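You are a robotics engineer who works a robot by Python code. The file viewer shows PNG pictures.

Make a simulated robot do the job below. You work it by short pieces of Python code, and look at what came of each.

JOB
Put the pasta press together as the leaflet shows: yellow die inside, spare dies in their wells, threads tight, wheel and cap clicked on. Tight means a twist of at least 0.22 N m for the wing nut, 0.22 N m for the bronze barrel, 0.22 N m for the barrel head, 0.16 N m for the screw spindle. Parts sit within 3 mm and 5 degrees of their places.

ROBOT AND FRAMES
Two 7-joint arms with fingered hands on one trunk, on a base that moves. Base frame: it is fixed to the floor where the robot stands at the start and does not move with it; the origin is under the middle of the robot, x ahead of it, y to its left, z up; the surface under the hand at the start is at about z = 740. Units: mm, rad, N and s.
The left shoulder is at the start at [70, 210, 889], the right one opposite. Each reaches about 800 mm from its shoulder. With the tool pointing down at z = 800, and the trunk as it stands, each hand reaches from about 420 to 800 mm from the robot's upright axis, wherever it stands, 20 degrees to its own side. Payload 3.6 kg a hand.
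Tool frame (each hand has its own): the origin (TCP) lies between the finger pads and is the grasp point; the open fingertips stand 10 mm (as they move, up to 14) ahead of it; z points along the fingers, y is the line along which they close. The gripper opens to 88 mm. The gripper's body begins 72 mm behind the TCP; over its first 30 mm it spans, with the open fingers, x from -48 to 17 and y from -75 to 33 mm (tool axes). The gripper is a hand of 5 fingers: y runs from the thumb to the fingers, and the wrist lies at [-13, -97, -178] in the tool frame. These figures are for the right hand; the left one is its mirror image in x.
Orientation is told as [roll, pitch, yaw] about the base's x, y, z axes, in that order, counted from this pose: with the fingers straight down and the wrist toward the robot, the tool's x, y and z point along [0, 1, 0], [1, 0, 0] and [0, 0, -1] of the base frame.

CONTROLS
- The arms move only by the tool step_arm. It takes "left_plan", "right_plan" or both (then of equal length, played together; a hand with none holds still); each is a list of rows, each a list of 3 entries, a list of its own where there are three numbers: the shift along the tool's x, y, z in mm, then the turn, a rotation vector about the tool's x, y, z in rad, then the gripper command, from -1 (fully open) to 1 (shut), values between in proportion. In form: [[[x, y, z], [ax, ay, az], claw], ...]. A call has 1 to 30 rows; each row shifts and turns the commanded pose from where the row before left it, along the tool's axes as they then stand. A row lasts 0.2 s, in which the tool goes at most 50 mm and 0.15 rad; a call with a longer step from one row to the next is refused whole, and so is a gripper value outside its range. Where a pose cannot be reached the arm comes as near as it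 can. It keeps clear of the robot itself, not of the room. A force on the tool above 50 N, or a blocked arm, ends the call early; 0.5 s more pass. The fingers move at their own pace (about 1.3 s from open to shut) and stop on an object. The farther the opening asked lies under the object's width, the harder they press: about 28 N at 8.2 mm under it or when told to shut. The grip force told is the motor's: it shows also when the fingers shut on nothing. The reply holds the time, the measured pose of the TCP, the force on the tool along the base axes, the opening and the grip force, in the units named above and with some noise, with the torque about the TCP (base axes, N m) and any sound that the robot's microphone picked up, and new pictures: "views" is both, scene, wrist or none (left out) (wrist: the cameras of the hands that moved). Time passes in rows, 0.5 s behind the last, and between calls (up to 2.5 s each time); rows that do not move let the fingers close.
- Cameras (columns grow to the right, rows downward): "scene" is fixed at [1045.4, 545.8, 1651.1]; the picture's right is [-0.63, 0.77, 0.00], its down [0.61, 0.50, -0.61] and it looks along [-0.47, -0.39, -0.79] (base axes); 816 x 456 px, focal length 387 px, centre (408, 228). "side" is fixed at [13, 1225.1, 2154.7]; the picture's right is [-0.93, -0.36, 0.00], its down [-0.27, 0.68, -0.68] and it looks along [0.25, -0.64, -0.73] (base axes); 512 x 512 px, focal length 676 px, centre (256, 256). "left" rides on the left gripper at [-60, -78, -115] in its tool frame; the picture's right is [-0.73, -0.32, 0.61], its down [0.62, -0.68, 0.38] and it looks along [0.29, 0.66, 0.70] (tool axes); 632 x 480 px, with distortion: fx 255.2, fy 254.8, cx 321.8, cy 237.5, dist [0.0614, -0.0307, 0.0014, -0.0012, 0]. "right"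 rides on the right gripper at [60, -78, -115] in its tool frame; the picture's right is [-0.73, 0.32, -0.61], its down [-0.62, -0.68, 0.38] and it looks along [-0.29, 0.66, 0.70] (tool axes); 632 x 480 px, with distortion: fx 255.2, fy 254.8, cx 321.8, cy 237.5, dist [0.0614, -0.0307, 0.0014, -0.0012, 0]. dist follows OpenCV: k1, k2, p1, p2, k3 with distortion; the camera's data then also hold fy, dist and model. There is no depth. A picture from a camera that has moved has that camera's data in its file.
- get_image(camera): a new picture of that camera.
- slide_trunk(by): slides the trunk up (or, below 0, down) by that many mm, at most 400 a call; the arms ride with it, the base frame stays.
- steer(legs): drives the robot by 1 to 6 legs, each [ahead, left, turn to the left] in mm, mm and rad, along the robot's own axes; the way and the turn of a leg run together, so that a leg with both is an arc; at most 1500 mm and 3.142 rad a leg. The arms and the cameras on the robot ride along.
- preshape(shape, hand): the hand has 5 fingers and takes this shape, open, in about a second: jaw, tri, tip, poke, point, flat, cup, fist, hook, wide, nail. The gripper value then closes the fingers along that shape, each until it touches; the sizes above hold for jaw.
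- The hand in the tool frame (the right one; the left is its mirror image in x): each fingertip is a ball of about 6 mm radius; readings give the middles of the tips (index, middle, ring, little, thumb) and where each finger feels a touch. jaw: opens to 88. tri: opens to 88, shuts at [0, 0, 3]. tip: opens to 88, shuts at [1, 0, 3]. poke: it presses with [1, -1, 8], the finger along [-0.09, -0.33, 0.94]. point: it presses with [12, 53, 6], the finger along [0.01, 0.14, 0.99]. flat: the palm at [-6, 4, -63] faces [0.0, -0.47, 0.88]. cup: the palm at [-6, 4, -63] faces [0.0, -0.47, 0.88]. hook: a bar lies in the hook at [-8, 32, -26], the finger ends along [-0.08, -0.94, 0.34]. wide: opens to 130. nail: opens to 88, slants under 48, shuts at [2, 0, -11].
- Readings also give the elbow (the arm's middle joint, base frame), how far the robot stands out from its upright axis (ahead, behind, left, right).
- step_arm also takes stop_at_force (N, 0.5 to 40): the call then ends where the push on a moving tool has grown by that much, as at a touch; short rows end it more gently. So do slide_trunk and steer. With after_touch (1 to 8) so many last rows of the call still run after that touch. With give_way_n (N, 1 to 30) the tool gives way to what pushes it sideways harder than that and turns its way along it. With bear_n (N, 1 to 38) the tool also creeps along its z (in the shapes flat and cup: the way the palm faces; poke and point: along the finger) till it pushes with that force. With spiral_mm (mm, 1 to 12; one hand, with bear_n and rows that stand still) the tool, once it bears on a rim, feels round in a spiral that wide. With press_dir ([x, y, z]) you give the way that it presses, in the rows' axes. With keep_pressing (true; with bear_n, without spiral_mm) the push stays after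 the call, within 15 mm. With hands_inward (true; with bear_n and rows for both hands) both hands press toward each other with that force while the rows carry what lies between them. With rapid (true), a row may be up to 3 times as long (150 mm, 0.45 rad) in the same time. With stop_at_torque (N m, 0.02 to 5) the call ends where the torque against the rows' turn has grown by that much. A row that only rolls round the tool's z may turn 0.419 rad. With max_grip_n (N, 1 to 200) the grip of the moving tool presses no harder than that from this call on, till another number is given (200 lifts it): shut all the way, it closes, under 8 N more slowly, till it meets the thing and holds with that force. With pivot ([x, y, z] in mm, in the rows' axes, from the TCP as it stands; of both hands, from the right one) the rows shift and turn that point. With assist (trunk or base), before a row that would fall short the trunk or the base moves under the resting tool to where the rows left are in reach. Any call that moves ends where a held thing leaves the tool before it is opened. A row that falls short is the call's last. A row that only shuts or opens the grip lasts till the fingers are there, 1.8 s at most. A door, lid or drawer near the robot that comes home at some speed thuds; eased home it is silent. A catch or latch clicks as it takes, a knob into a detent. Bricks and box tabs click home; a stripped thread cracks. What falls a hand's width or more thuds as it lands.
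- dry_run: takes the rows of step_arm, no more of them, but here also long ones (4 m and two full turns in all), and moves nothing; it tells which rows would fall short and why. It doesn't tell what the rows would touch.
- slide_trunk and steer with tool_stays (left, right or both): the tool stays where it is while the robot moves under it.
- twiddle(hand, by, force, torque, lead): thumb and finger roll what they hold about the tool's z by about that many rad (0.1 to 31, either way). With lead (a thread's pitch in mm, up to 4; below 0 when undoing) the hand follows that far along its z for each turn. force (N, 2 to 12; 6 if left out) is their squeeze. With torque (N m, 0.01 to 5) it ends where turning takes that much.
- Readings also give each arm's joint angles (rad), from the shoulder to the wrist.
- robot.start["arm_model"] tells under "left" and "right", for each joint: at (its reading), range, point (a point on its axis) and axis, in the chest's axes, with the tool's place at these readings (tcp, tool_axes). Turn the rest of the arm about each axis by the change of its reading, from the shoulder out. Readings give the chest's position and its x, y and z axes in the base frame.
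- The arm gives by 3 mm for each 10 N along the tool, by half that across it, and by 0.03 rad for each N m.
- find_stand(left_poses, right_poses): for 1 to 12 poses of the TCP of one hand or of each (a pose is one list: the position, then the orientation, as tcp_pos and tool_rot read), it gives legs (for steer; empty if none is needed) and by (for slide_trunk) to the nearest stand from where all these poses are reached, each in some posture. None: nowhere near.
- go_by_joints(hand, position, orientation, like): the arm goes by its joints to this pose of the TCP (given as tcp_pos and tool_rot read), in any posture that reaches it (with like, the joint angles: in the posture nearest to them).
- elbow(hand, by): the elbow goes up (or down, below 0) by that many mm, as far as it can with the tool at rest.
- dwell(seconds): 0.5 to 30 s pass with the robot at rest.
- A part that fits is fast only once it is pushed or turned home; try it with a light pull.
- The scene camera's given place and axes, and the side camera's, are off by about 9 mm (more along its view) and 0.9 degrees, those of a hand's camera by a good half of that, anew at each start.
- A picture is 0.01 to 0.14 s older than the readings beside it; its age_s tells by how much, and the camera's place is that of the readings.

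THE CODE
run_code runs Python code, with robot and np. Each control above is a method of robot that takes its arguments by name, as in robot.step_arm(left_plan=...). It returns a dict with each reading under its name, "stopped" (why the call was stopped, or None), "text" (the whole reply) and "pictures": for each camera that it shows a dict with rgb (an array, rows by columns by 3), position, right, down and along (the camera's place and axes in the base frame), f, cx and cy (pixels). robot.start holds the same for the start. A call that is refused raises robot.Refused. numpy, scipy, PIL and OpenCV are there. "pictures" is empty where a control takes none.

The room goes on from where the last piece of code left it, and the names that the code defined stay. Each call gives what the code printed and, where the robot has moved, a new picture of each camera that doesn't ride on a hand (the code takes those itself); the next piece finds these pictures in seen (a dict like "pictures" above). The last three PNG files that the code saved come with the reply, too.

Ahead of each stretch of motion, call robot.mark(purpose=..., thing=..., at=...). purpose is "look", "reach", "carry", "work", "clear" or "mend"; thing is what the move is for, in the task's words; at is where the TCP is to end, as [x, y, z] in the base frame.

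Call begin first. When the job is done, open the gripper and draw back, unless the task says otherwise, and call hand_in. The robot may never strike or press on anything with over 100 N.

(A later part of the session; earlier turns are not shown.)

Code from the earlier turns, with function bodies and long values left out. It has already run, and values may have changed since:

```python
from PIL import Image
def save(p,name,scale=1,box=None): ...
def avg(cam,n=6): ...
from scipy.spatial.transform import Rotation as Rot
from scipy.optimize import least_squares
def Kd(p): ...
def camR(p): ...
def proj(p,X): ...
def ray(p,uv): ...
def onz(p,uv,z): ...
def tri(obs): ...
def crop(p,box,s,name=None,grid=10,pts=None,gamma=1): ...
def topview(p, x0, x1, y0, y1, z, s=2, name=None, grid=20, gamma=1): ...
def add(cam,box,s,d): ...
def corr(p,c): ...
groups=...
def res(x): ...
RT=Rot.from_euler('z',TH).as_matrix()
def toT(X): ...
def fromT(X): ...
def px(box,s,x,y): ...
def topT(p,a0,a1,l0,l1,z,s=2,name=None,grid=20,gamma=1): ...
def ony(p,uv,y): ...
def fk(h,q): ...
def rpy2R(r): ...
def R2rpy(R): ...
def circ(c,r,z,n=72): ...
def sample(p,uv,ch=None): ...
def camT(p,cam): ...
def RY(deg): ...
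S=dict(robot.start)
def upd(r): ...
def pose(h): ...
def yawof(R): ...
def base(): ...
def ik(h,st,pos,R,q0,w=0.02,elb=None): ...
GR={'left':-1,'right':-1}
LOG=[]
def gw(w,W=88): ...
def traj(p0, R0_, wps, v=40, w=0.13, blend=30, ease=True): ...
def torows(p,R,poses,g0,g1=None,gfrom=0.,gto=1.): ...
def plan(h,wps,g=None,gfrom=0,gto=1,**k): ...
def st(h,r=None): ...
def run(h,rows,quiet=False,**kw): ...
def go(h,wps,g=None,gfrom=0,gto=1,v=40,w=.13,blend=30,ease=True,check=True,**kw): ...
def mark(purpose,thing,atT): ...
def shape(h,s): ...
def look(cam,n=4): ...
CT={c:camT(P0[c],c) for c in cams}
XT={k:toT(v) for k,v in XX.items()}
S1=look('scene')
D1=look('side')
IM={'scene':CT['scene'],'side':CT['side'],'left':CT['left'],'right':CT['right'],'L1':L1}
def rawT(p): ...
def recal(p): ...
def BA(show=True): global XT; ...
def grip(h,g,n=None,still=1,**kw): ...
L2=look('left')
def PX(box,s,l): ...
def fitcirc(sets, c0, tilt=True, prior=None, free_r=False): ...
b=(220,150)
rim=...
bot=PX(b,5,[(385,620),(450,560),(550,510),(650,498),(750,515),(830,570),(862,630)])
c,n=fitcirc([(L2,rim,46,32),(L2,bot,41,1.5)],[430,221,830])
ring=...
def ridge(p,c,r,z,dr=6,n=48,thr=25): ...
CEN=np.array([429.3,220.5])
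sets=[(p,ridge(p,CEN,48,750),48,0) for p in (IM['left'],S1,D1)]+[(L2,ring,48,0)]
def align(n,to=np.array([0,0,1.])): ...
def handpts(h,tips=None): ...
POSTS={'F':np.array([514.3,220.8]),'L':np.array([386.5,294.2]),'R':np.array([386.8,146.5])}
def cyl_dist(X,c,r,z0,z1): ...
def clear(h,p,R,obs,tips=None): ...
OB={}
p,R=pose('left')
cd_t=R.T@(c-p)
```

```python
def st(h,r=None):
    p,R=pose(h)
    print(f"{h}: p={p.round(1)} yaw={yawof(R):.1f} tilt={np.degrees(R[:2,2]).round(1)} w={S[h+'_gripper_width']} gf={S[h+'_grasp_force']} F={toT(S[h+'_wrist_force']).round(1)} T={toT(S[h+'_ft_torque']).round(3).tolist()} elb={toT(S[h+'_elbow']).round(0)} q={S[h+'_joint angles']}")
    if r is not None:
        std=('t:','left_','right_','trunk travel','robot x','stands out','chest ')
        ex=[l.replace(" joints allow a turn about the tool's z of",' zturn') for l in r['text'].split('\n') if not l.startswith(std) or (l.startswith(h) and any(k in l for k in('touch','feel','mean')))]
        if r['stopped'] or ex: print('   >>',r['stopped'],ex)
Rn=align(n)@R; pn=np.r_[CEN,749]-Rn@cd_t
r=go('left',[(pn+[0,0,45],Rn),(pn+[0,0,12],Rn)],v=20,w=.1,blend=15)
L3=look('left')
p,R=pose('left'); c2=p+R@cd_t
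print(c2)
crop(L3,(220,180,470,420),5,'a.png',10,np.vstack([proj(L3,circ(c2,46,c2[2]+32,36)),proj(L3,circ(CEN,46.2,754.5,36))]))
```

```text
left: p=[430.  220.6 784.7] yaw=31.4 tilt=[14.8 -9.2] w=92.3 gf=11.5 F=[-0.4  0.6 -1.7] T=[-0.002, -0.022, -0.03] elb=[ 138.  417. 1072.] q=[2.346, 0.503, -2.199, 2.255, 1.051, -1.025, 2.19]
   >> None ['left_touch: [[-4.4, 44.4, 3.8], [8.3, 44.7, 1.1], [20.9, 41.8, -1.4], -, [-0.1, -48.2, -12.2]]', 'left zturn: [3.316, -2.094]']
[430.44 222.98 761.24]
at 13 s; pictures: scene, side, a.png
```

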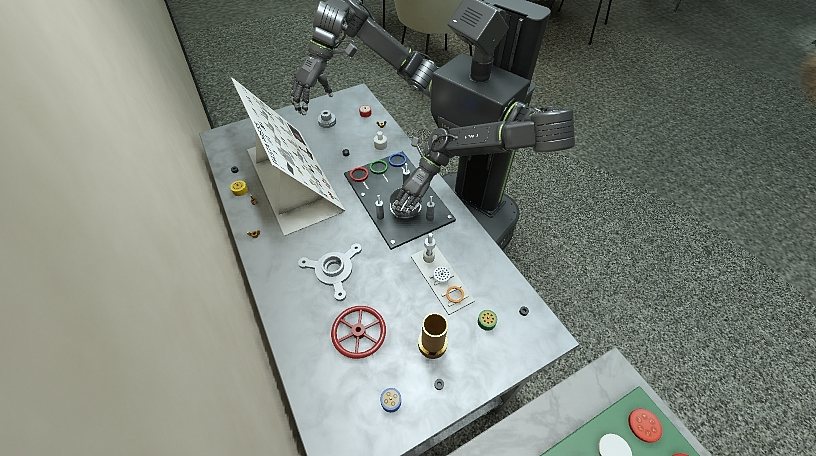

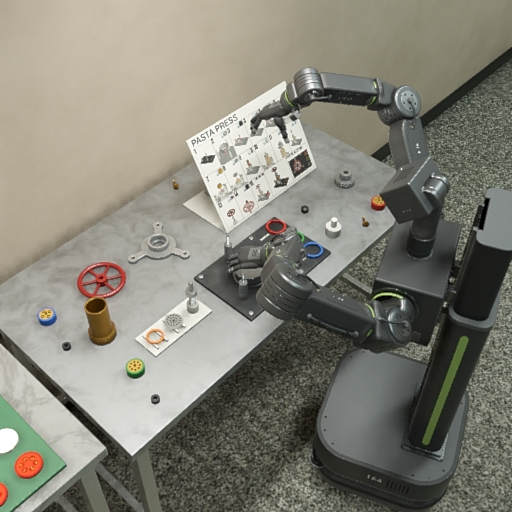

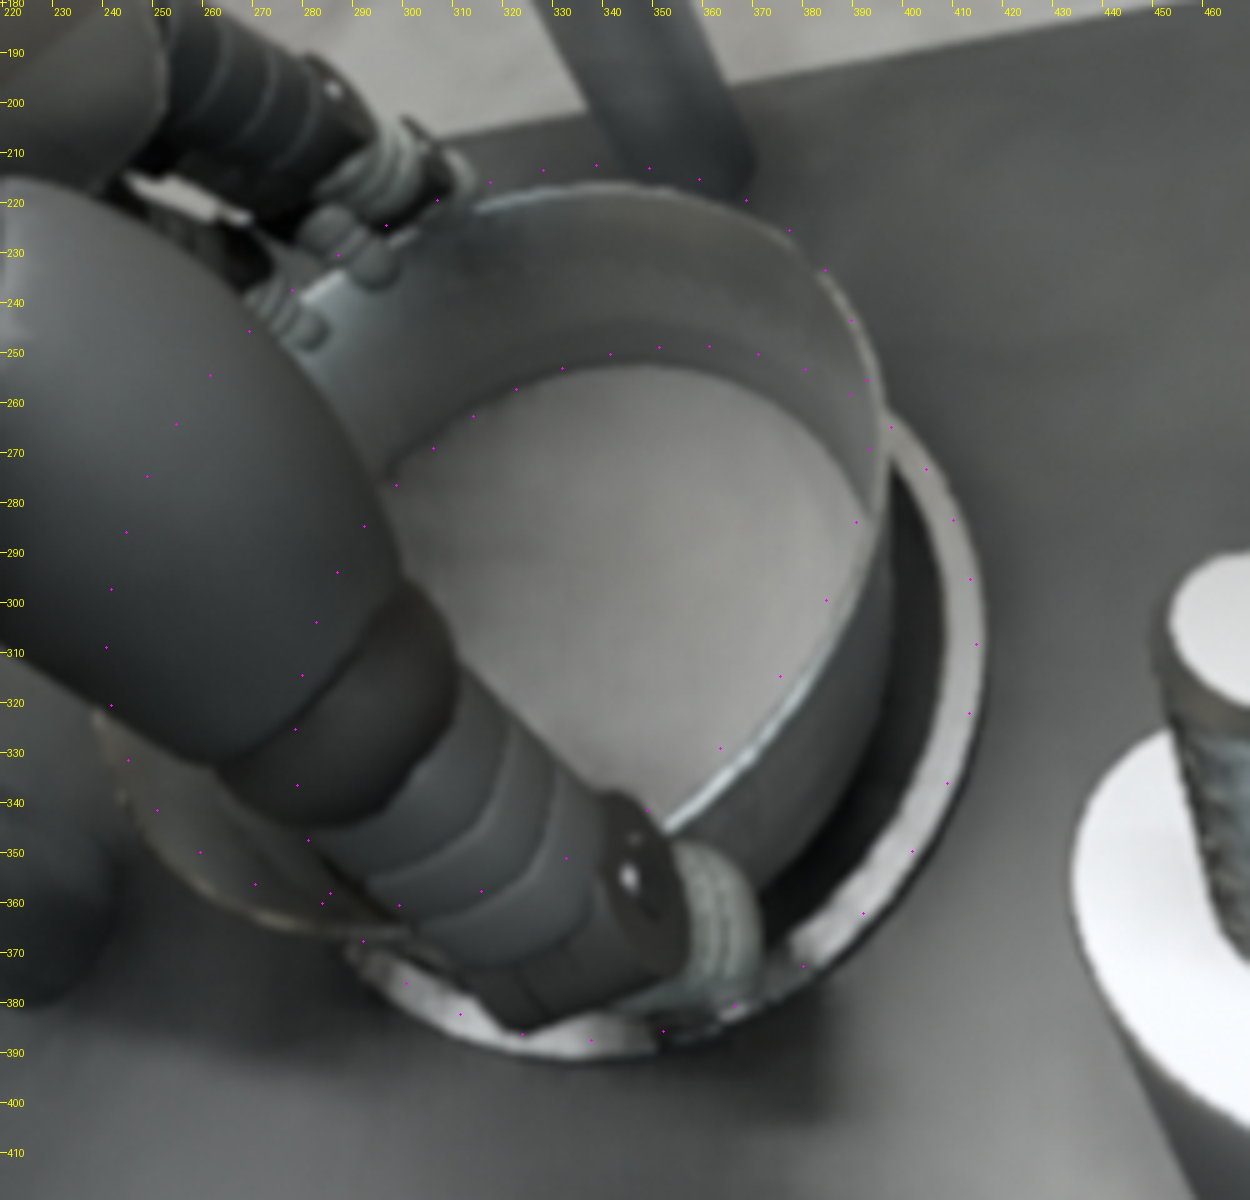

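```python
b=(220,180)
rim=PX(b,5,[(480,208),(600,186),(700,198),(790,242),(850,320),(882,420),(872,530),(830,640),(770,735),(675,825),(405,933),(300,924),(200,888),(130,810),(98,720)])
bot=PX(b,5,[(395,475),(450,425),(550,376),(640,363),(750,384),(820,440),(865,510)])
c,n=fitcirc([(L3,rim,46,32),(L3,bot,41,1.5)],[430,221,760])
ring=PX(b,5,[(900,440),(940,510),(964,620),(955,740),(905,855),(820,940),(580,1040),(480,1027),(400,985)])
fitcirc([(L3,ring,46,0)],[430,221,754.5],tilt=False,prior=.1,free_r=True)
for p in LOG:
    if p['cam']=='left':
        raw=rawT(p); pp,R=p['tcp']; print((raw['position']-pp)@R,np.degrees(Rot.from_matrix(R.T@camR(raw)).as_rotvec()))
```

```text
centre [426.45 222.11 761.55] tilt deg [ 2.3 -0.7] dr [0. 0.] rms 0.43
centre [429.53 221.82 754.5 ] tilt deg [-0. -0.] dr [0.58] rms 0.21
[ -59.94  -78.19 -114.34] [ -39.39  -45.49 -136.11]
[ -58.96  -78.37 -115.01] [ -39.27  -45.66 -136.06]
[ -61.    -76.88 -116.37] [ -39.22  -45.53 -136.07]
[ -60.6   -78.75 -115.83] [ -39.28  -45.57 -136.12]
at 13 s; pictures: none, as the robot has not moved
```

```python
MNT={'left':np.array([-60,-78,-115.3]),'right':np.array([60,-78,-115.3])}
MR={}; MD={'left':[],'right':[]}
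def rpose(h): return toT(S[h+'_tcp_pos']), RT.T@rpy2R(S[h+'_tool_rot'])
for h in('left','right'):
    MD[h].append((rawT(CT[h]),(toT(robot.start[h+'_tcp_pos']),RT.T@rpy2R(robot.start[h+'_tool_rot']))))
for p in LOG:
    if p['cam'] in MD: MD[p['cam']].append((rawT(p),p['tcp']))
def mounts():
    M=np.diag([-1,1,1.]); ts=[];Rs=[]
    for h in MD:
        for raw,(pp,R) in MD[h]:
            t=(raw['position']-pp)@R; Rm=R.T@camR(raw)
            if h=='right': t=M@t; Rm=M@Rm@M
            ts.append(t); Rs.append(Rm)
    t=np.median(ts,0) if len(ts)>15 else np.mean(ts+[np.array([-60,-78,-115.])]*4,0); Rm=Rot.from_matrix(np.array(Rs)).mean().as_matrix()
    MNT['left']=t;MNT['right']=M@t;MR['left']=Rm;MR['right']=M@Rm@M
    return t,np.std(ts,0)
print(mounts())
_pc={}
def pose(h):
    key=(h,S['t'])
    if key not in _pc:
        p=robot.get_image(camera=h)['pictures'][h]
        raw={k:toT(p[k]) for k in ['position','right','down','along']}
        MD[h].append((raw,rpose(h)))
        R=camR(raw)@MR[h].T; _pc[key]=(raw['position']-R@MNT[h],R)
    return _pc[key]
print(pose('left')[0],rpose('left')[0])
p,R=pose('left'); Rn=align(n)@R; cd_t=R.T@(c-p); pn=np.array([429.4,221.3,749])-Rn@cd_t
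r=go('left',[(pn+[0,0,8],Rn),(pn+[0,0,-2],Rn)],v=3,blend=2,ease=False,stop_at_force=3)
p,R=pose('left'); print(p+R@cd_t)
L4=look('left'); crop(L4,(220,180,470,420),4,'a.png',10)
```

```text
(array([ -60.03,  -77.88, -115.16]), array([0.82, 0.75, 0.83]))
[429.28 219.7  785.28] [429.99 220.58 784.7 ]
left: p=[430.6 219.5 783.5] yaw=31.7 tilt=[16.5 -9.8] w=91.8 gf=11.5 F=[-1.4 -0.2 -0.3] T=[0.045, -0.004, 0.03] elb=[ 141.  421. 1066.] q=[2.328, 0.513, -2.197, 2.271, 0.99, -1.035, 2.232]
   >> stopped in row 3 (left hand): the force on the tool changed by as much as was asked; the commanded pose now lies on the row's line, as far along as the tool got ['left_touch: [[-3.1, 43.3, 4.2], [9.0, 43.8, 2.1], [20.7, 42.3, -1.8], -, [0.3, -49.1, -12.7]]', 'left zturn: [6.283, -2.094]', "stopped in row 3 (left hand): the force on the tool changed by as much as was asked; the commanded pose now lies on the row's line, as far along as the tool got"]
[428.52 221.7  759.72]
at 14 s; pictures: scene, side, a.png
```

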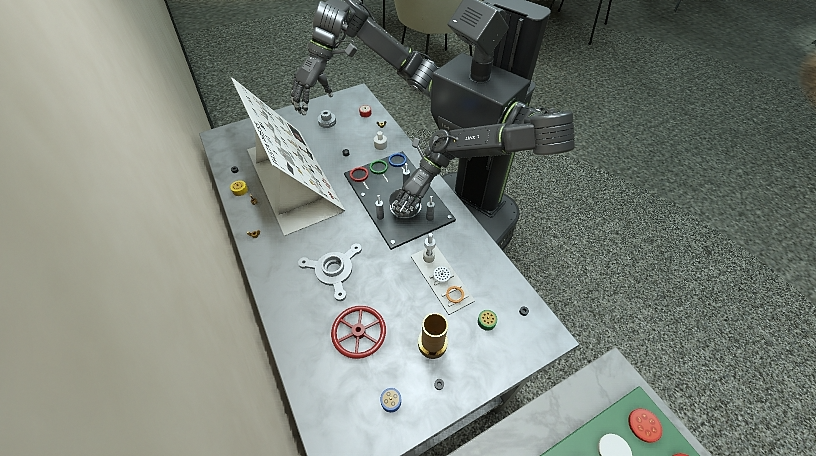

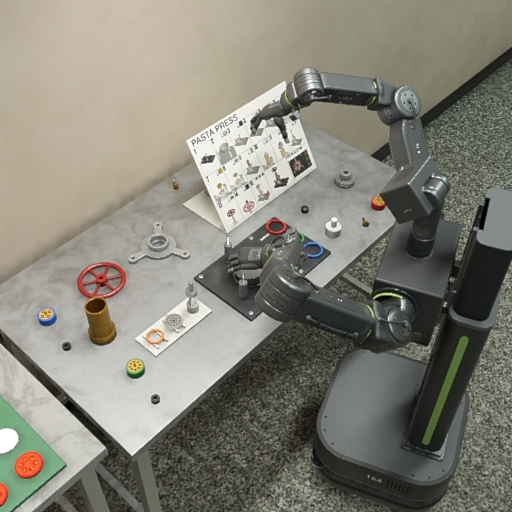

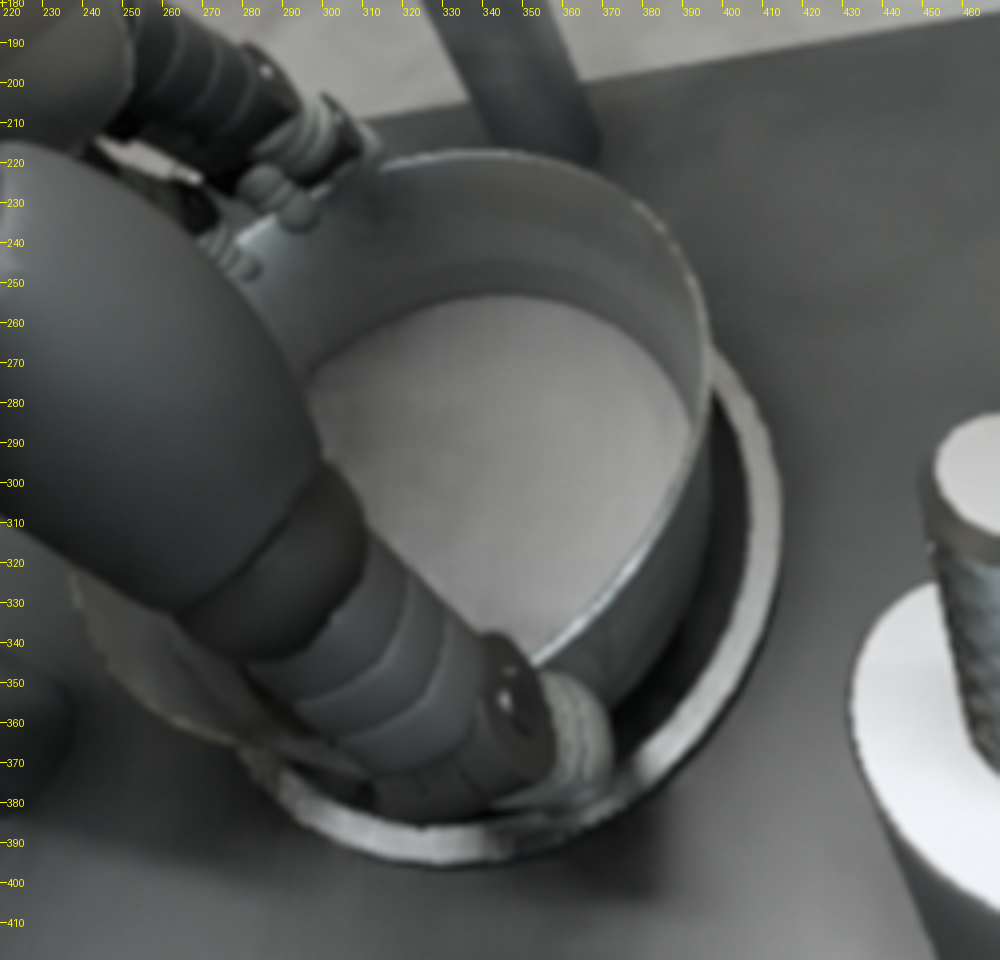

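```python
def dwell(h,s=.6):
    r=upd(robot.dwell(seconds=s)); st(h,r); return r
r=dwell('left',1.0); print(r['text'])
p,R=pose('left'); print(clear('left',p,R,OB))
crop(look('scene'),(375,160,460,235),10,'a.png',10); crop(look('side'),(215,225,300,305),10,'b.png',10)
```

```text
left: p=[429.2 218.6 784.8] yaw=31.7 tilt=[ 17.1 -10.1] w=81.5 gf=11.8 F=[-6.5 -1.9  5. ] T=[-0.03, -0.087, -0.02] elb=[ 139.  422. 1070.] q=[2.327, 0.52, -2.197, 2.278, 0.977, -1.033, 2.241]
   >> None ['left_mean force: [-5.3, 0.13, 3.34]', 'left_touch: [[-3.9, 45.2, 6.1], [9.1, 46.3, 2.3], [22.4, 42.9, -1.3], -, [-0.3, -46.2, -11.0]]']
t: 15.3
left_tcp_pos: [480.4, 45.9, 786.5]
left_tool_rot: [-0.31, -0.168, 0.175]
left_wrist_force: [-6.7, 0.6, 5.0]
left_mean force: [-5.3, 0.13, 3.34]
left_ft_torque: [-0.06, -0.07, -0.02]
left_gripper_width: 81.5
left_grasp_force: 11.8
left_shape: wide
left_fingertips: [[-5.0, 46.4, 3.3], [9.3, 49.5, 3.6], [24.9, 45.6, 1.5], [36.3, 41.9, -13.2], [-0.1, -52.1, 0.0]]
left_touch: [[-3.9, 45.2, 6.1], [9.1, 46.3, 2.3], [22.4, 42.9, -1.3], -, [-0.3, -46.2, -11.0]]
left_joint angles: [2.327, 0.52, -2.197, 2.278, 0.977, -1.033, 2.241]
left_elbow: [284.3, 341.9, 1069.6]
right_tcp_pos: [524.0, -221.0, 1023.5]
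right_tool_rot: [0.0, 0.002, 0.0]
right_wrist_force: [0.0, -0.3, -0.8]
right_mean force: [0.14, -0.19, 0.17]
right_ft_torque: [0.01, 0.02, -0.01]
right_gripper_width: 87.7
right_grasp_force: 0.1
right_shape: jaw
right_fingertips: [[4.6, 48.6, 2.6], [-9.1, 50.6, 3.1], [-23.5, 49.4, -0.4], [-35.2, 48.6, -15.9], [0.1, -50.0, 1.6]]
right_joint angles: [2.574, 0.744, -1.998, 1.524, -1.299, 1.41, -2.44]
right_elbow: [211.2, -398.9, 1091.0]
trunk travel left (down, up): [-425.0, 515.0]
robot x, y, heading: [-1.3, 0.0, -0.004]
stands out: [587.0, 267.0, 415.0, 475.0]
chest position: [0.7, -0.1, 889.9]
chest axes: [[1.0, 0.0001, -0.0008], [-0.0001, 1.0, 0.0005], [0.0008, -0.0005, 1.0]]
{'postF': 28.2, 'studF': 39.8, 'postL': 23.4, 'studL': 13.3, 'postR': 27.1, 'studR': 39.7, 'plate': 21.0}
at 15 s; pictures: scene, side, a.png, b.png
```

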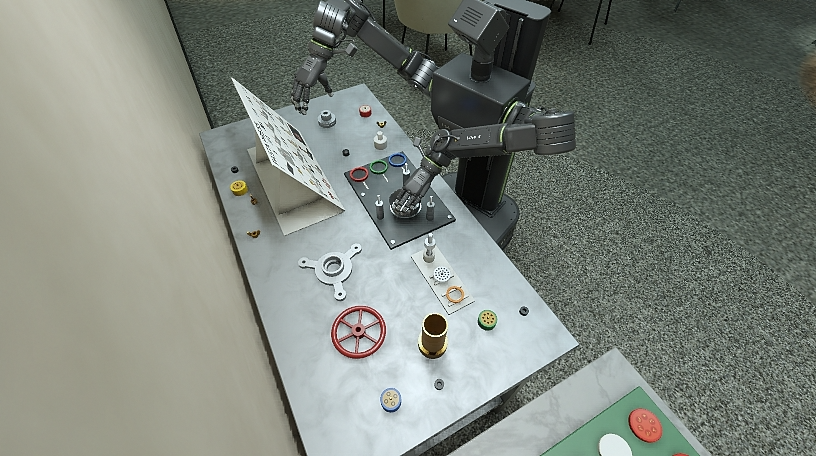

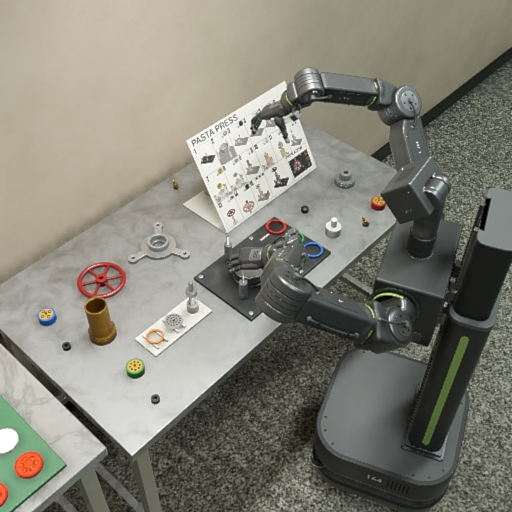

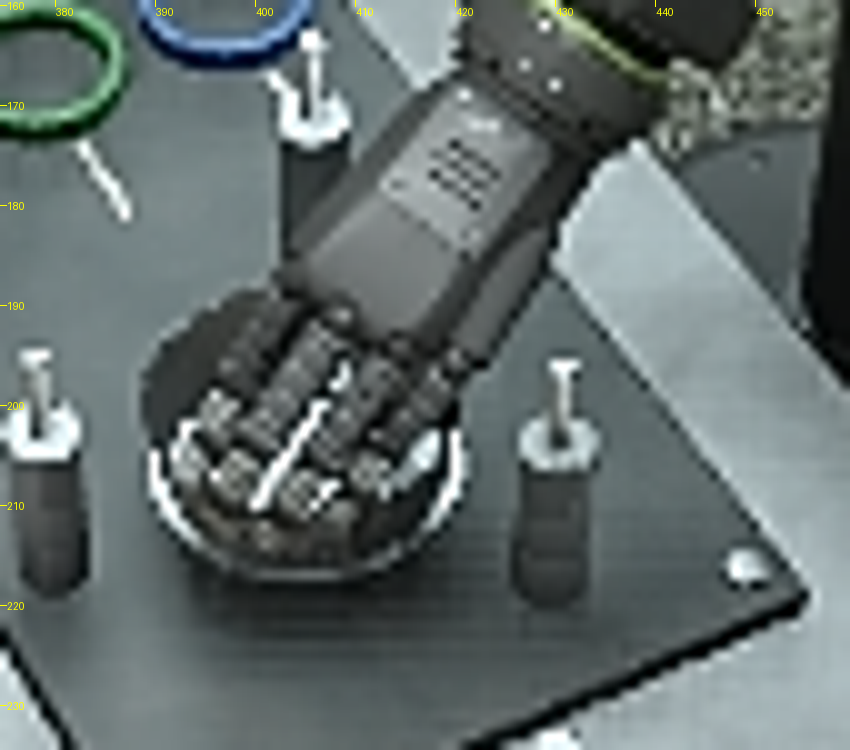

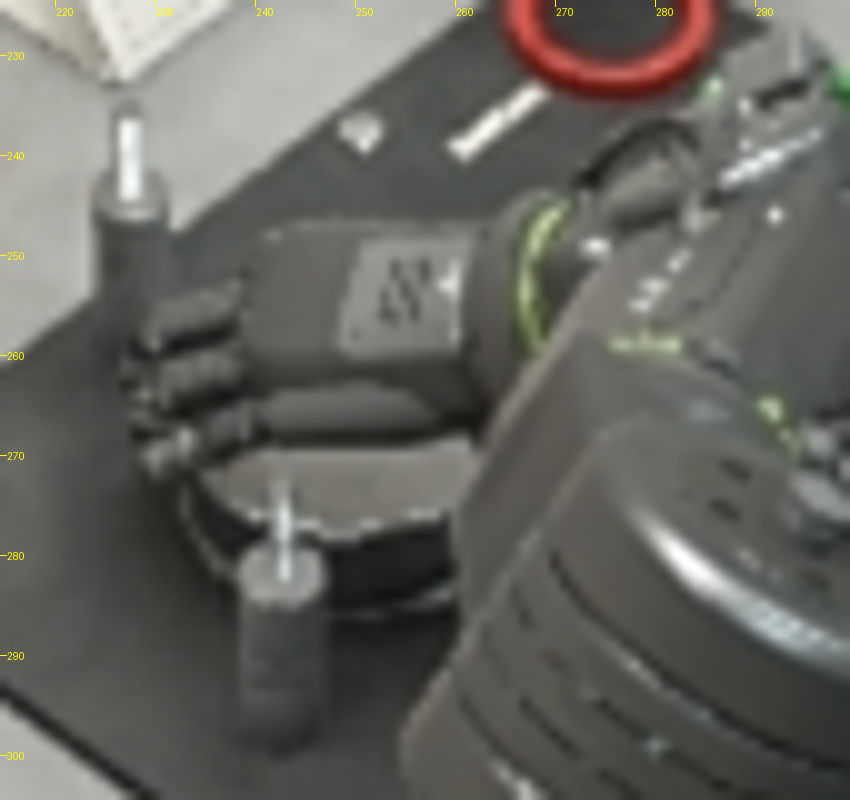

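```python
L5=look('left'); crop(L5,(220,180,470,420),5,'a.png',10,proj(L5,circ(CEN,46.2,754.5,36)),gamma=.7)
```

```text
at 15 s; pictures: a.png
```

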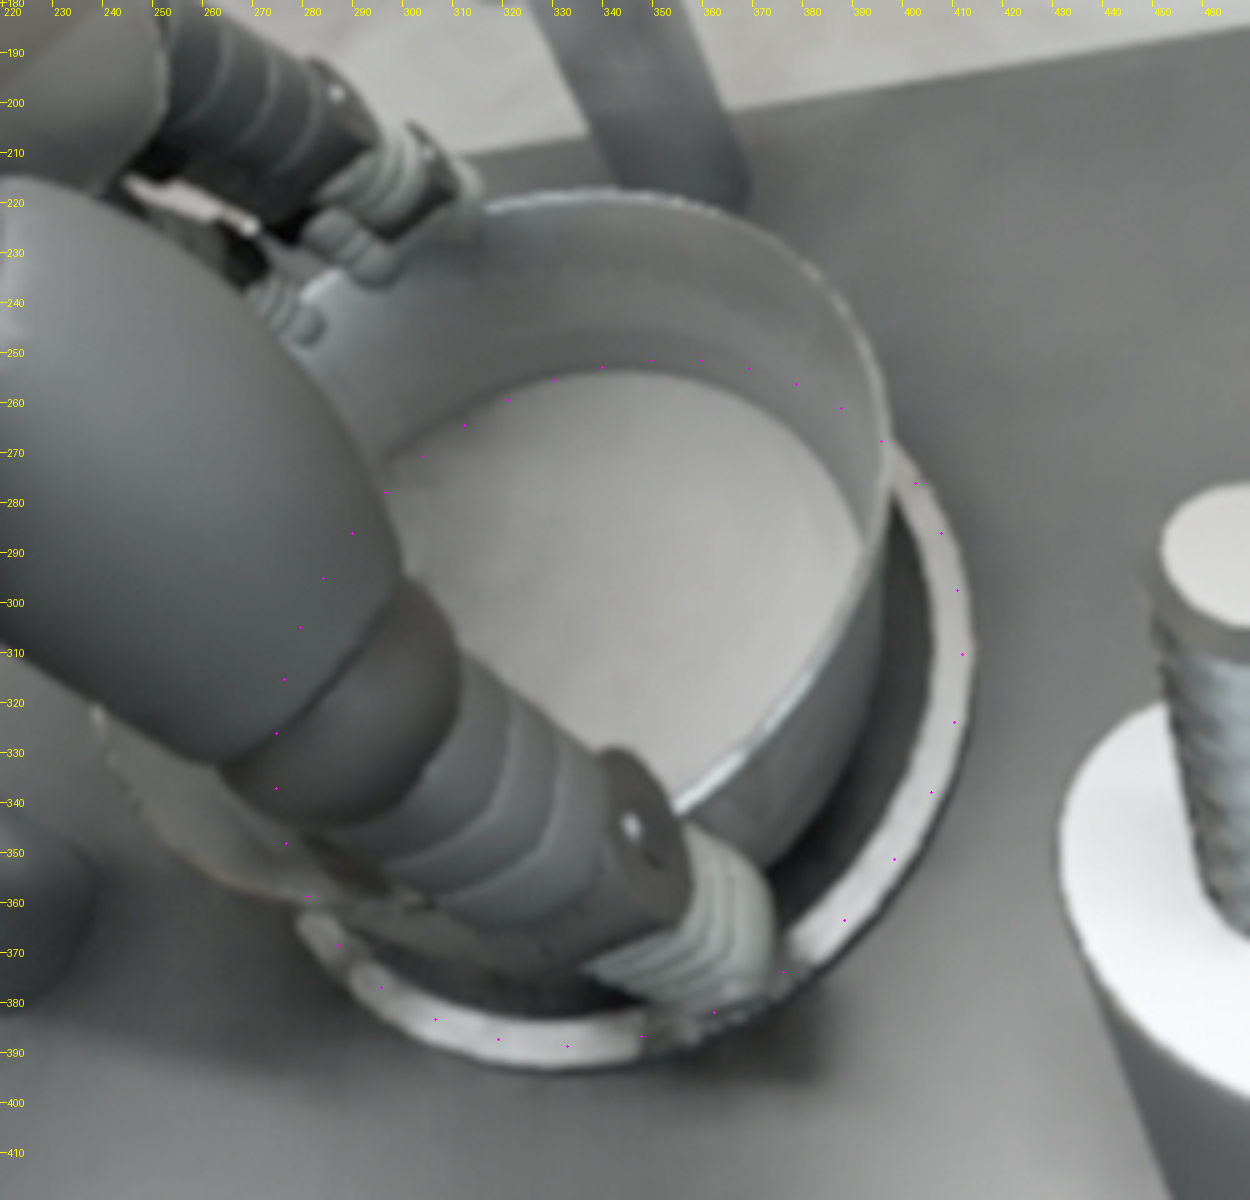

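```python
rim=PX(b,5,[(490,206),(600,192),(700,205),(790,250),(850,320),(885,420),(875,530),(835,640),(770,730),(685,805),(400,902),(300,898),(210,865),(135,795),(98,715)])
bot=PX(b,5,[(390,460),(450,420),(550,379),(625,371),(740,395),(820,460),(860,540)])
c,n=fitcirc([(L5,rim,46,32),(L5,bot,41,1.5)],[430,221,760])
ob=PX(b,5,[(878,640),(862,720),(825,795),(775,860)])
c,n=fitcirc([(L5,rim,46,32),(L5,bot,41,1.5),(L5,ob,42.3,0)],[430,221,760])
X=circ([0,0],42.3,0,36)@align(n).T.T+c
print(X[:,2].min(),X[:,2].max(),X[np.argmin(X[:,2])])
```

```text
centre [428.19 222.95 760.17] tilt deg [ 2.1 -3.3] dr [0. 0.] rms 0.4
centre [428.6  223.74 759.78] tilt deg [ 2.  -3.9] dr [0. 0. 0.] rms 0.7
756.5885401931347 762.971528037648 [449.7  187.21 756.59]
at 15 s; pictures: none, as the robot has not moved
```

```python
def down_t(h): return (pose(h)[1].T@np.array([0,0,-1.])).tolist()
def still(h,n,g=None): return [[[0,0,0],[0,0,0],float(GR[h] if g is None else g)]]*n
p,R=pose('left')
rows=torows(p,R,[(p+[-2.5,-1,0],R)],GR['left'])+still('left',9)
r=run('left',rows,bear_n=4,press_dir=down_t('left'),give_way_n=2)
L6=look('left'); crop(L6,(220,180,470,420),4,'a.png',10,proj(L6,circ(CEN,46.2,754.5,36)),gamma=.7)
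```

```text
left: p=[426.7 216.2 785.3] yaw=31.8 tilt=[ 16.9 -10. ] w=80.4 gf=12.1 F=[-2.7 -1.   0.8] T=[-0.035, 0.008, 0.0] elb=[ 141.  422. 1068.] q=[2.33, 0.52, -2.19, 2.288, 0.986, -1.044, 2.243]
   >> None ['left_mean force: [-3.22, -0.69, 2.59]', 'left_touch: [-, [9.1, 50.0, 2.5], [21.7, 46.4, -3.3], [33.2, 39.7, -11.2], [-1.9, -43.2, -9.7]]', 'left zturn: [6.283, -2.094]']
at 18 s; pictures: scene, side, a.png
```

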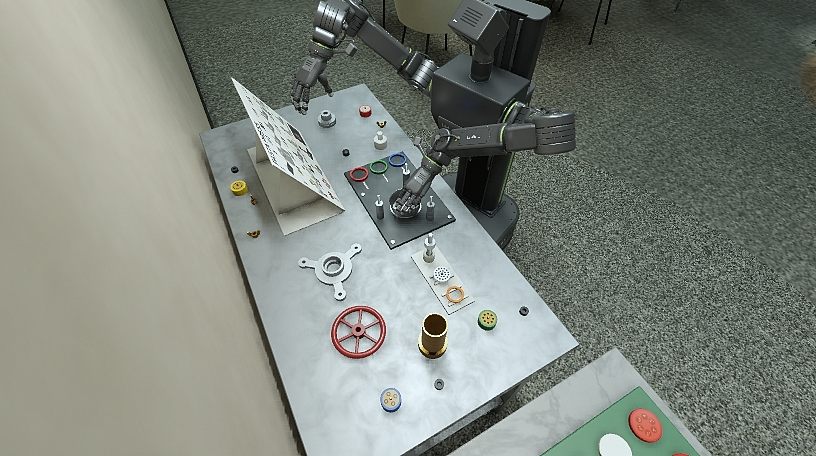

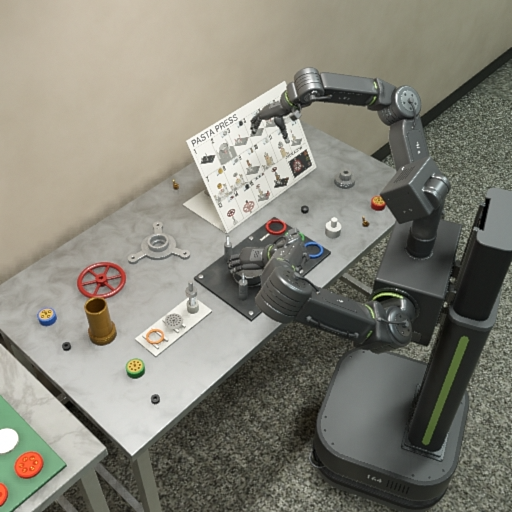

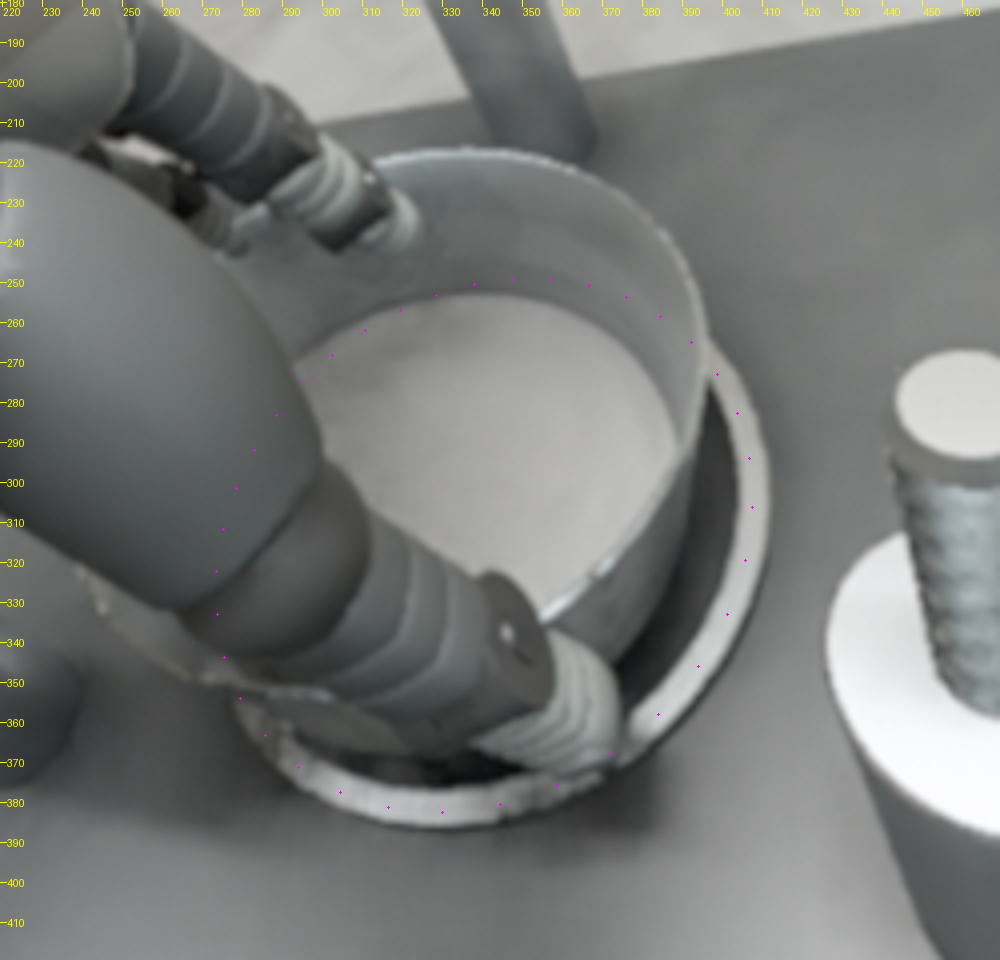

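```python
rim=PX(b,4,[(380,163),(470,150),(570,170),(640,210),(685,265),(706,350),(695,440),(655,515),(600,575),(545,615),(320,694),(250,688),(190,672),(110,615),(82,572)])
bot=PX(b,4,[(300,362),(350,328),(420,300),(480,293),(560,306),(630,352),(675,440)])
c,n=fitcirc([(L6,rim,46,32),(L6,bot,41,1.5)],[430,221,760])
c,n=fitcirc([(L6,rim,46,32),(L6,bot,41,1.5)],[430,221,760],free_r=True)
# dish size from the first pictures, where it stood on the table
rimL=PX((312,100),3,[(205,930),(222,860),(290,819),(370,848),(425,910),(450,985),(435,1065),(370,1117),(300,1100),(240,1030)])
botL=PX((312,100),3,[(246,935),(265,865),(325,836),(380,857),(440,1040),(375,1079),(310,1055),(262,995)])
rimS=PX((120,190),6,[(487,850),(520,790),(600,760),(680,790),(708,850),(680,912),(600,938),(520,912)])
botS=PX((120,190),6,[(510,865),(545,825),(600,812),(660,828),(692,870)])
fitcirc([(IM['left'],rimL,46,32),(IM['side'],rimS,46,32)],[342,430,740],tilt=False,free_r=True)
fitcirc([(IM['left'],botL,41,0),(IM['side'],botS,41,0)],[342,430,740],tilt=False,free_r=True)
```

```text
centre [427.43 223.02 760.49] tilt deg [ 4.  -6.2] dr [0. 0.] rms 0.47
centre [432.59 227.47 753.51] tilt deg [ 3.5 -5.5] dr [2.96 0.5 ] rms 0.26
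centre [342.77 428.09 738.03] tilt deg [-0. -0.] dr [1.34 0.76] rms 0.76
centre [342.68 428.17 741.96] tilt deg [-0. -0.] dr [0.27 0.04] rms 0.48
at 18 s; pictures: none, as the robot has not moved
```

```python
c,n=fitcirc([(L6,rim,47,30.5),(L6,bot,41.2,2.5)],[430,221,760])
ring=PX(b,4,[(725,385),(748,450),(753,520),(735,605),(690,675),(650,720),(500,803),(430,807),(360,795),(310,770)])
fitcirc([(L6,ring,46.4,0)],[430,221,754.5],tilt=False,prior=.1,free_r=True)
fitcirc([(L6,ring,46.4,0)],[430,221,754.5],tilt=False)
```

```text
centre [427.98 223.6  759.95] tilt deg [ 5.4 -5.4] dr [0. 0.] rms 0.8
centre [429.47 220.04 754.5 ] tilt deg [ 0. -0.] dr [-0.56] rms 0.14
centre [430.37 220.94 752.79] tilt deg [ 0. -0.] dr [0.] rms 0.15
at 18 s; pictures: none, as the robot has not moved
```

```python
p,R=pose('left')
rows=torows(p,R,[(p+[-1.5,-2,0],R),(p+[-2.5,-3.5,-1],R)],GR['left'])+still('left',10)
r=run('left',rows,bear_n=3,press_dir=down_t('left'),give_way_n=1.5,max_grip_n=6)
L7=look('left'); crop(L7,(220,180,470,420),4,'a.png',10,proj(L7,circ(CEN,46.2,754.5,36)),gamma=.7)
```

```text
left: p=[424.  214.  778.7] yaw=31.8 tilt=[ 16.9 -10. ] w=91.2 gf=6.2 F=[-1.8 -0.7  2.3] T=[-0.028, -0.011, -0.02] elb=[ 141.  422. 1067.] q=[2.313, 0.511, -2.189, 2.299, 0.96, -1.061, 2.271]
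   >> None ['left_mean force: [-0.41, 0.3, -0.03]', 'left_touch: [[-7.9, 41.0, 9.7], [9.4, 48.3, 1.4], [21.3, 45.2, -3.6], -, [-0.9, -44.1, -12.2]]', 'left zturn: [6.283, -2.094]']
at 20 s; pictures: scene, side, a.png
```

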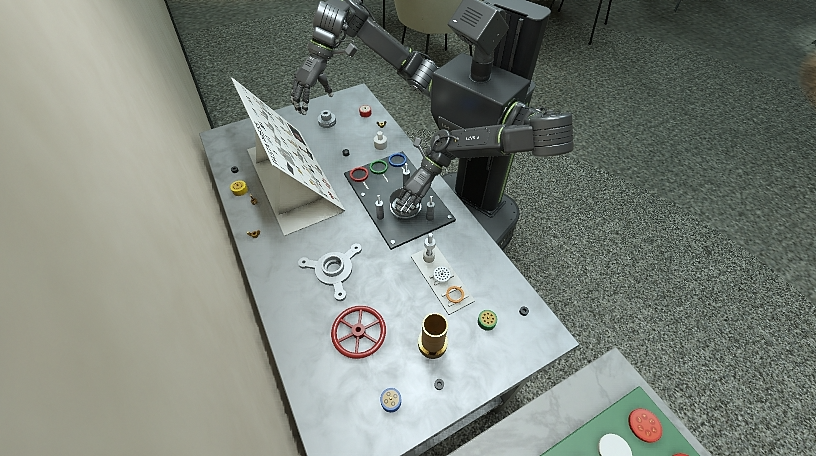

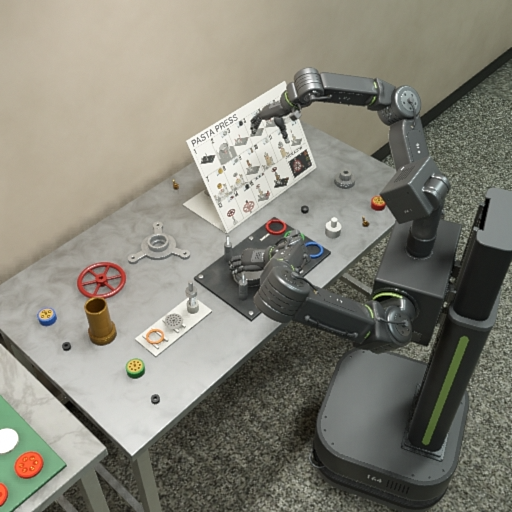

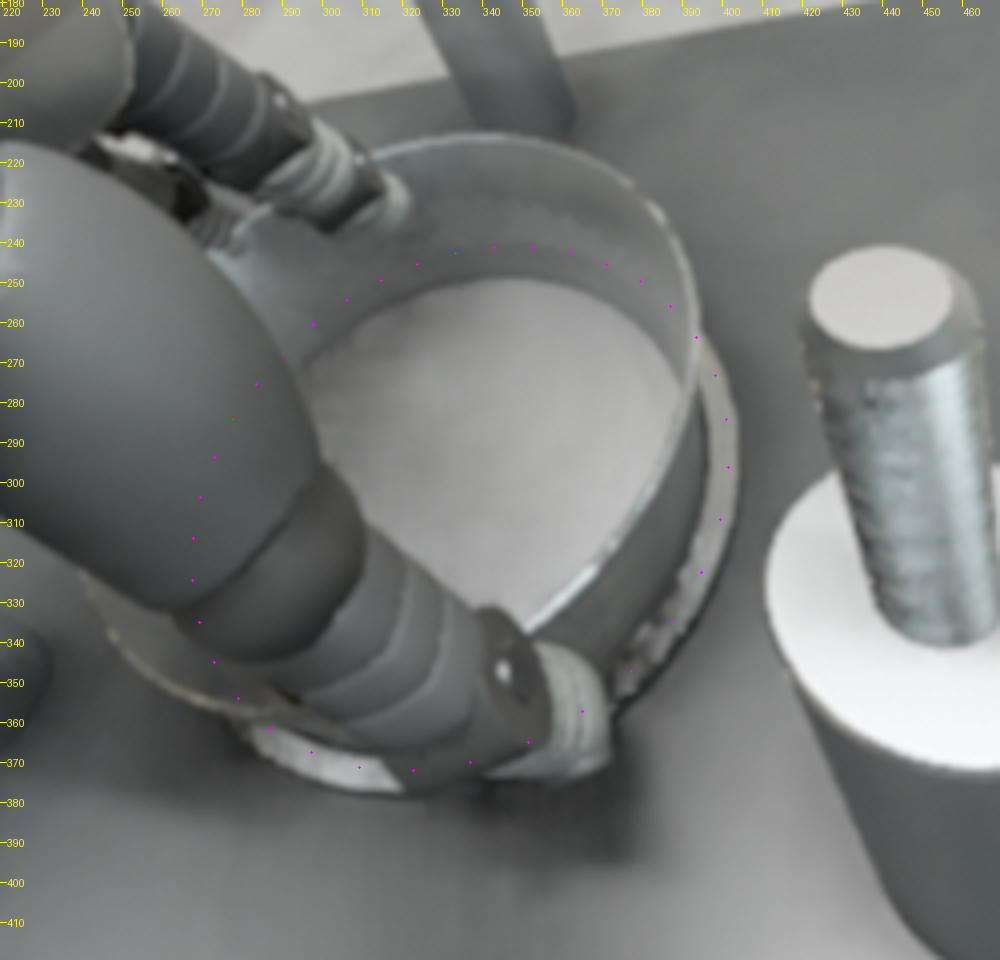

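```python
rim=PX(b,4,[(385,152),(480,135),(570,150),(630,183),(675,245),(696,330),(688,410),(650,495),(595,570),(530,625),(250,712),(190,697),(115,635),(85,578)])
bot=PX(b,4,[(305,360),(360,315),(430,287),(510,277),(590,292),(645,330),(680,385)])
c,n=fitcirc([(L7,rim,47,30.5),(L7,bot,41.2,2.5)],[430,221,760])
c,n=fitcirc([(L7,rim,47,30.5),(L7,bot,41.2,2.5)],[430,221,760],free_r=True)
print(S['left_fingertips'])
```

```text
centre [425.94 218.97 754.83] tilt deg [ 1.1 -0.3] dr [0. 0.] rms 0.49
centre [423.86 216.39 758.76] tilt deg [ 0.1 -0.5] dr [-1.81 -2.19] rms 0.22
[[-4.0, 35.9, 5.4], [9.7, 51.5, 2.9], [23.1, 49.2, -0.1], [36.3, 41.9, -13.2], [-0.9, -49.3, -0.2]]
at 20 s; pictures: none, as the robot has not moved
```

```python
S2=look('scene'); D2=look('side')
crop(S2,(380,180,435,225),16,'a.png',5,proj(S2,np.vstack([circ(CEN,47,780,36)])),gamma=.7); crop(D2,(222,250,277,295),16,'b.png',5,proj(D2,circ(CEN,47,780,36)),gamma=.7)
crop(L7,(220,180,470,420),4,'c.png',10,proj(L7,np.vstack([circ(CEN,47,780,36),circ(CEN,41.2,751.5,36)])),gamma=.7)
```

```text
at 20 s; pictures: a.png, b.png, c.png
```

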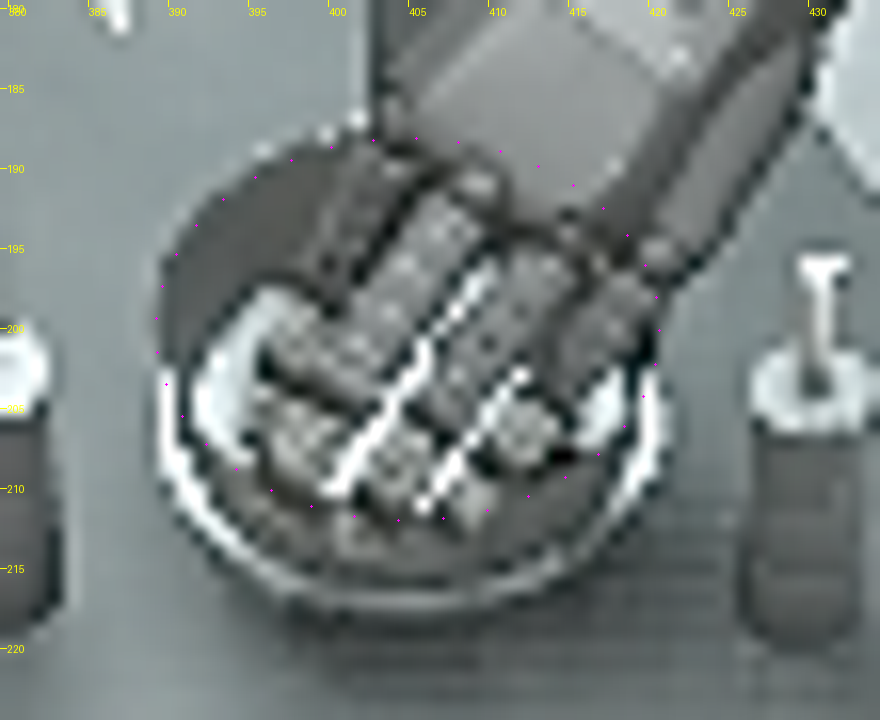

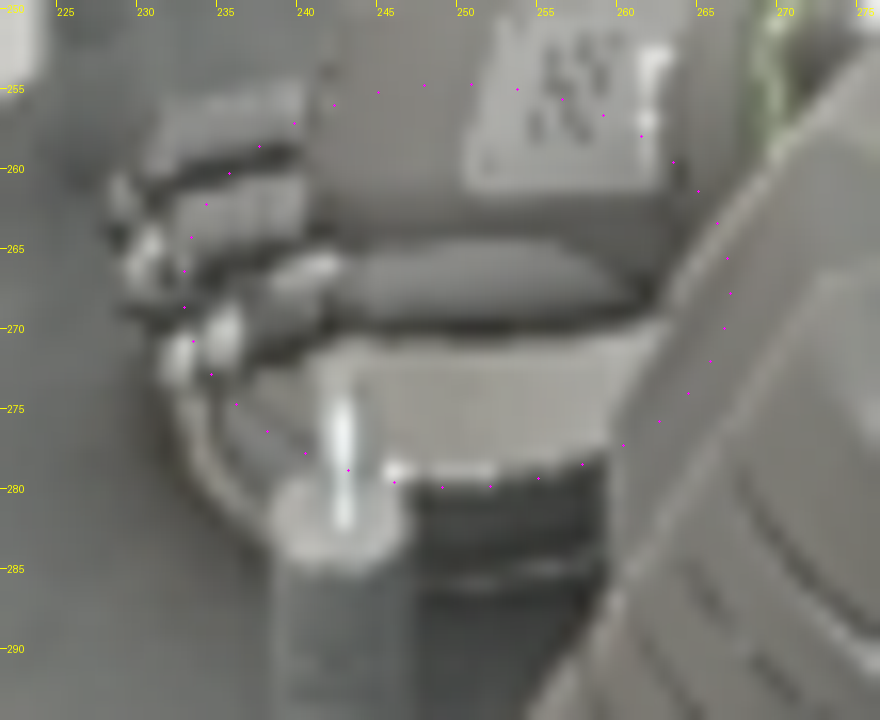

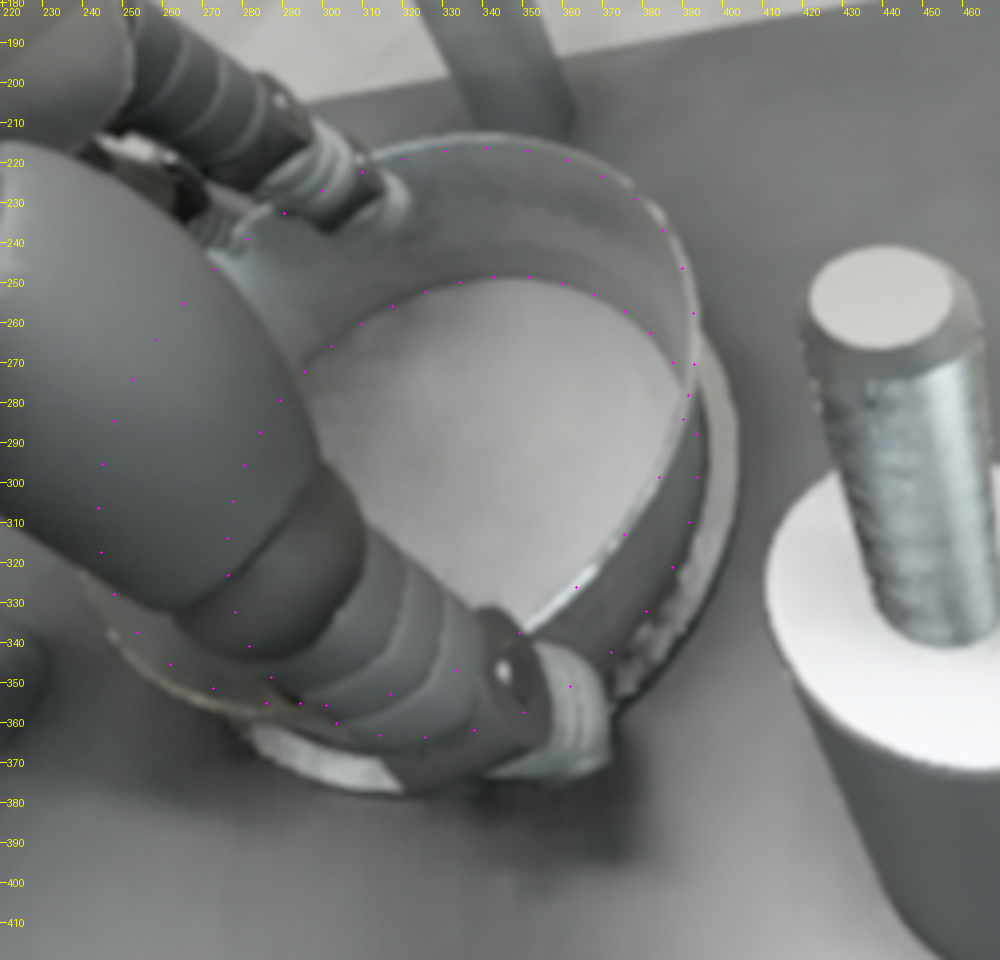

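```python
p,R=pose('left')
rows=torows(p,R,[(p+[1,.5,0],R),(p+[2,1,0],R)],GR['left'])+still('left',7)
r=run('left',rows,bear_n=4,press_dir=down_t('left'),give_way_n=2)
L7=look('left'); crop(L7,(220,180,470,420),4,'c.png',10,proj(L7,np.vstack([circ(CEN,47,780,36),circ(CEN,41.2,751.5,36)])),gamma=.7)
```

```text
left: p=[426.2 216.2 778.2] yaw=31.7 tilt=[16.9 -9.9] w=91.2 gf=6.2 F=[-0.3 -1.1  2.6] T=[0.015, -0.037, -0.02] elb=[ 142.  422. 1064.] q=[2.307, 0.513, -2.189, 2.295, 0.955, -1.059, 2.267]
   >> None ['left_mean force: [-0.99, -0.21, 2.1]', 'left_touch: [[-7.9, 41.3, 9.4], [8.5, 48.7, 1.4], [20.1, 45.0, -3.0], -, [-0.5, -43.5, -12.4]]', 'left zturn: [6.283, -2.094]']
at 22 s; pictures: scene, side, c.png
```

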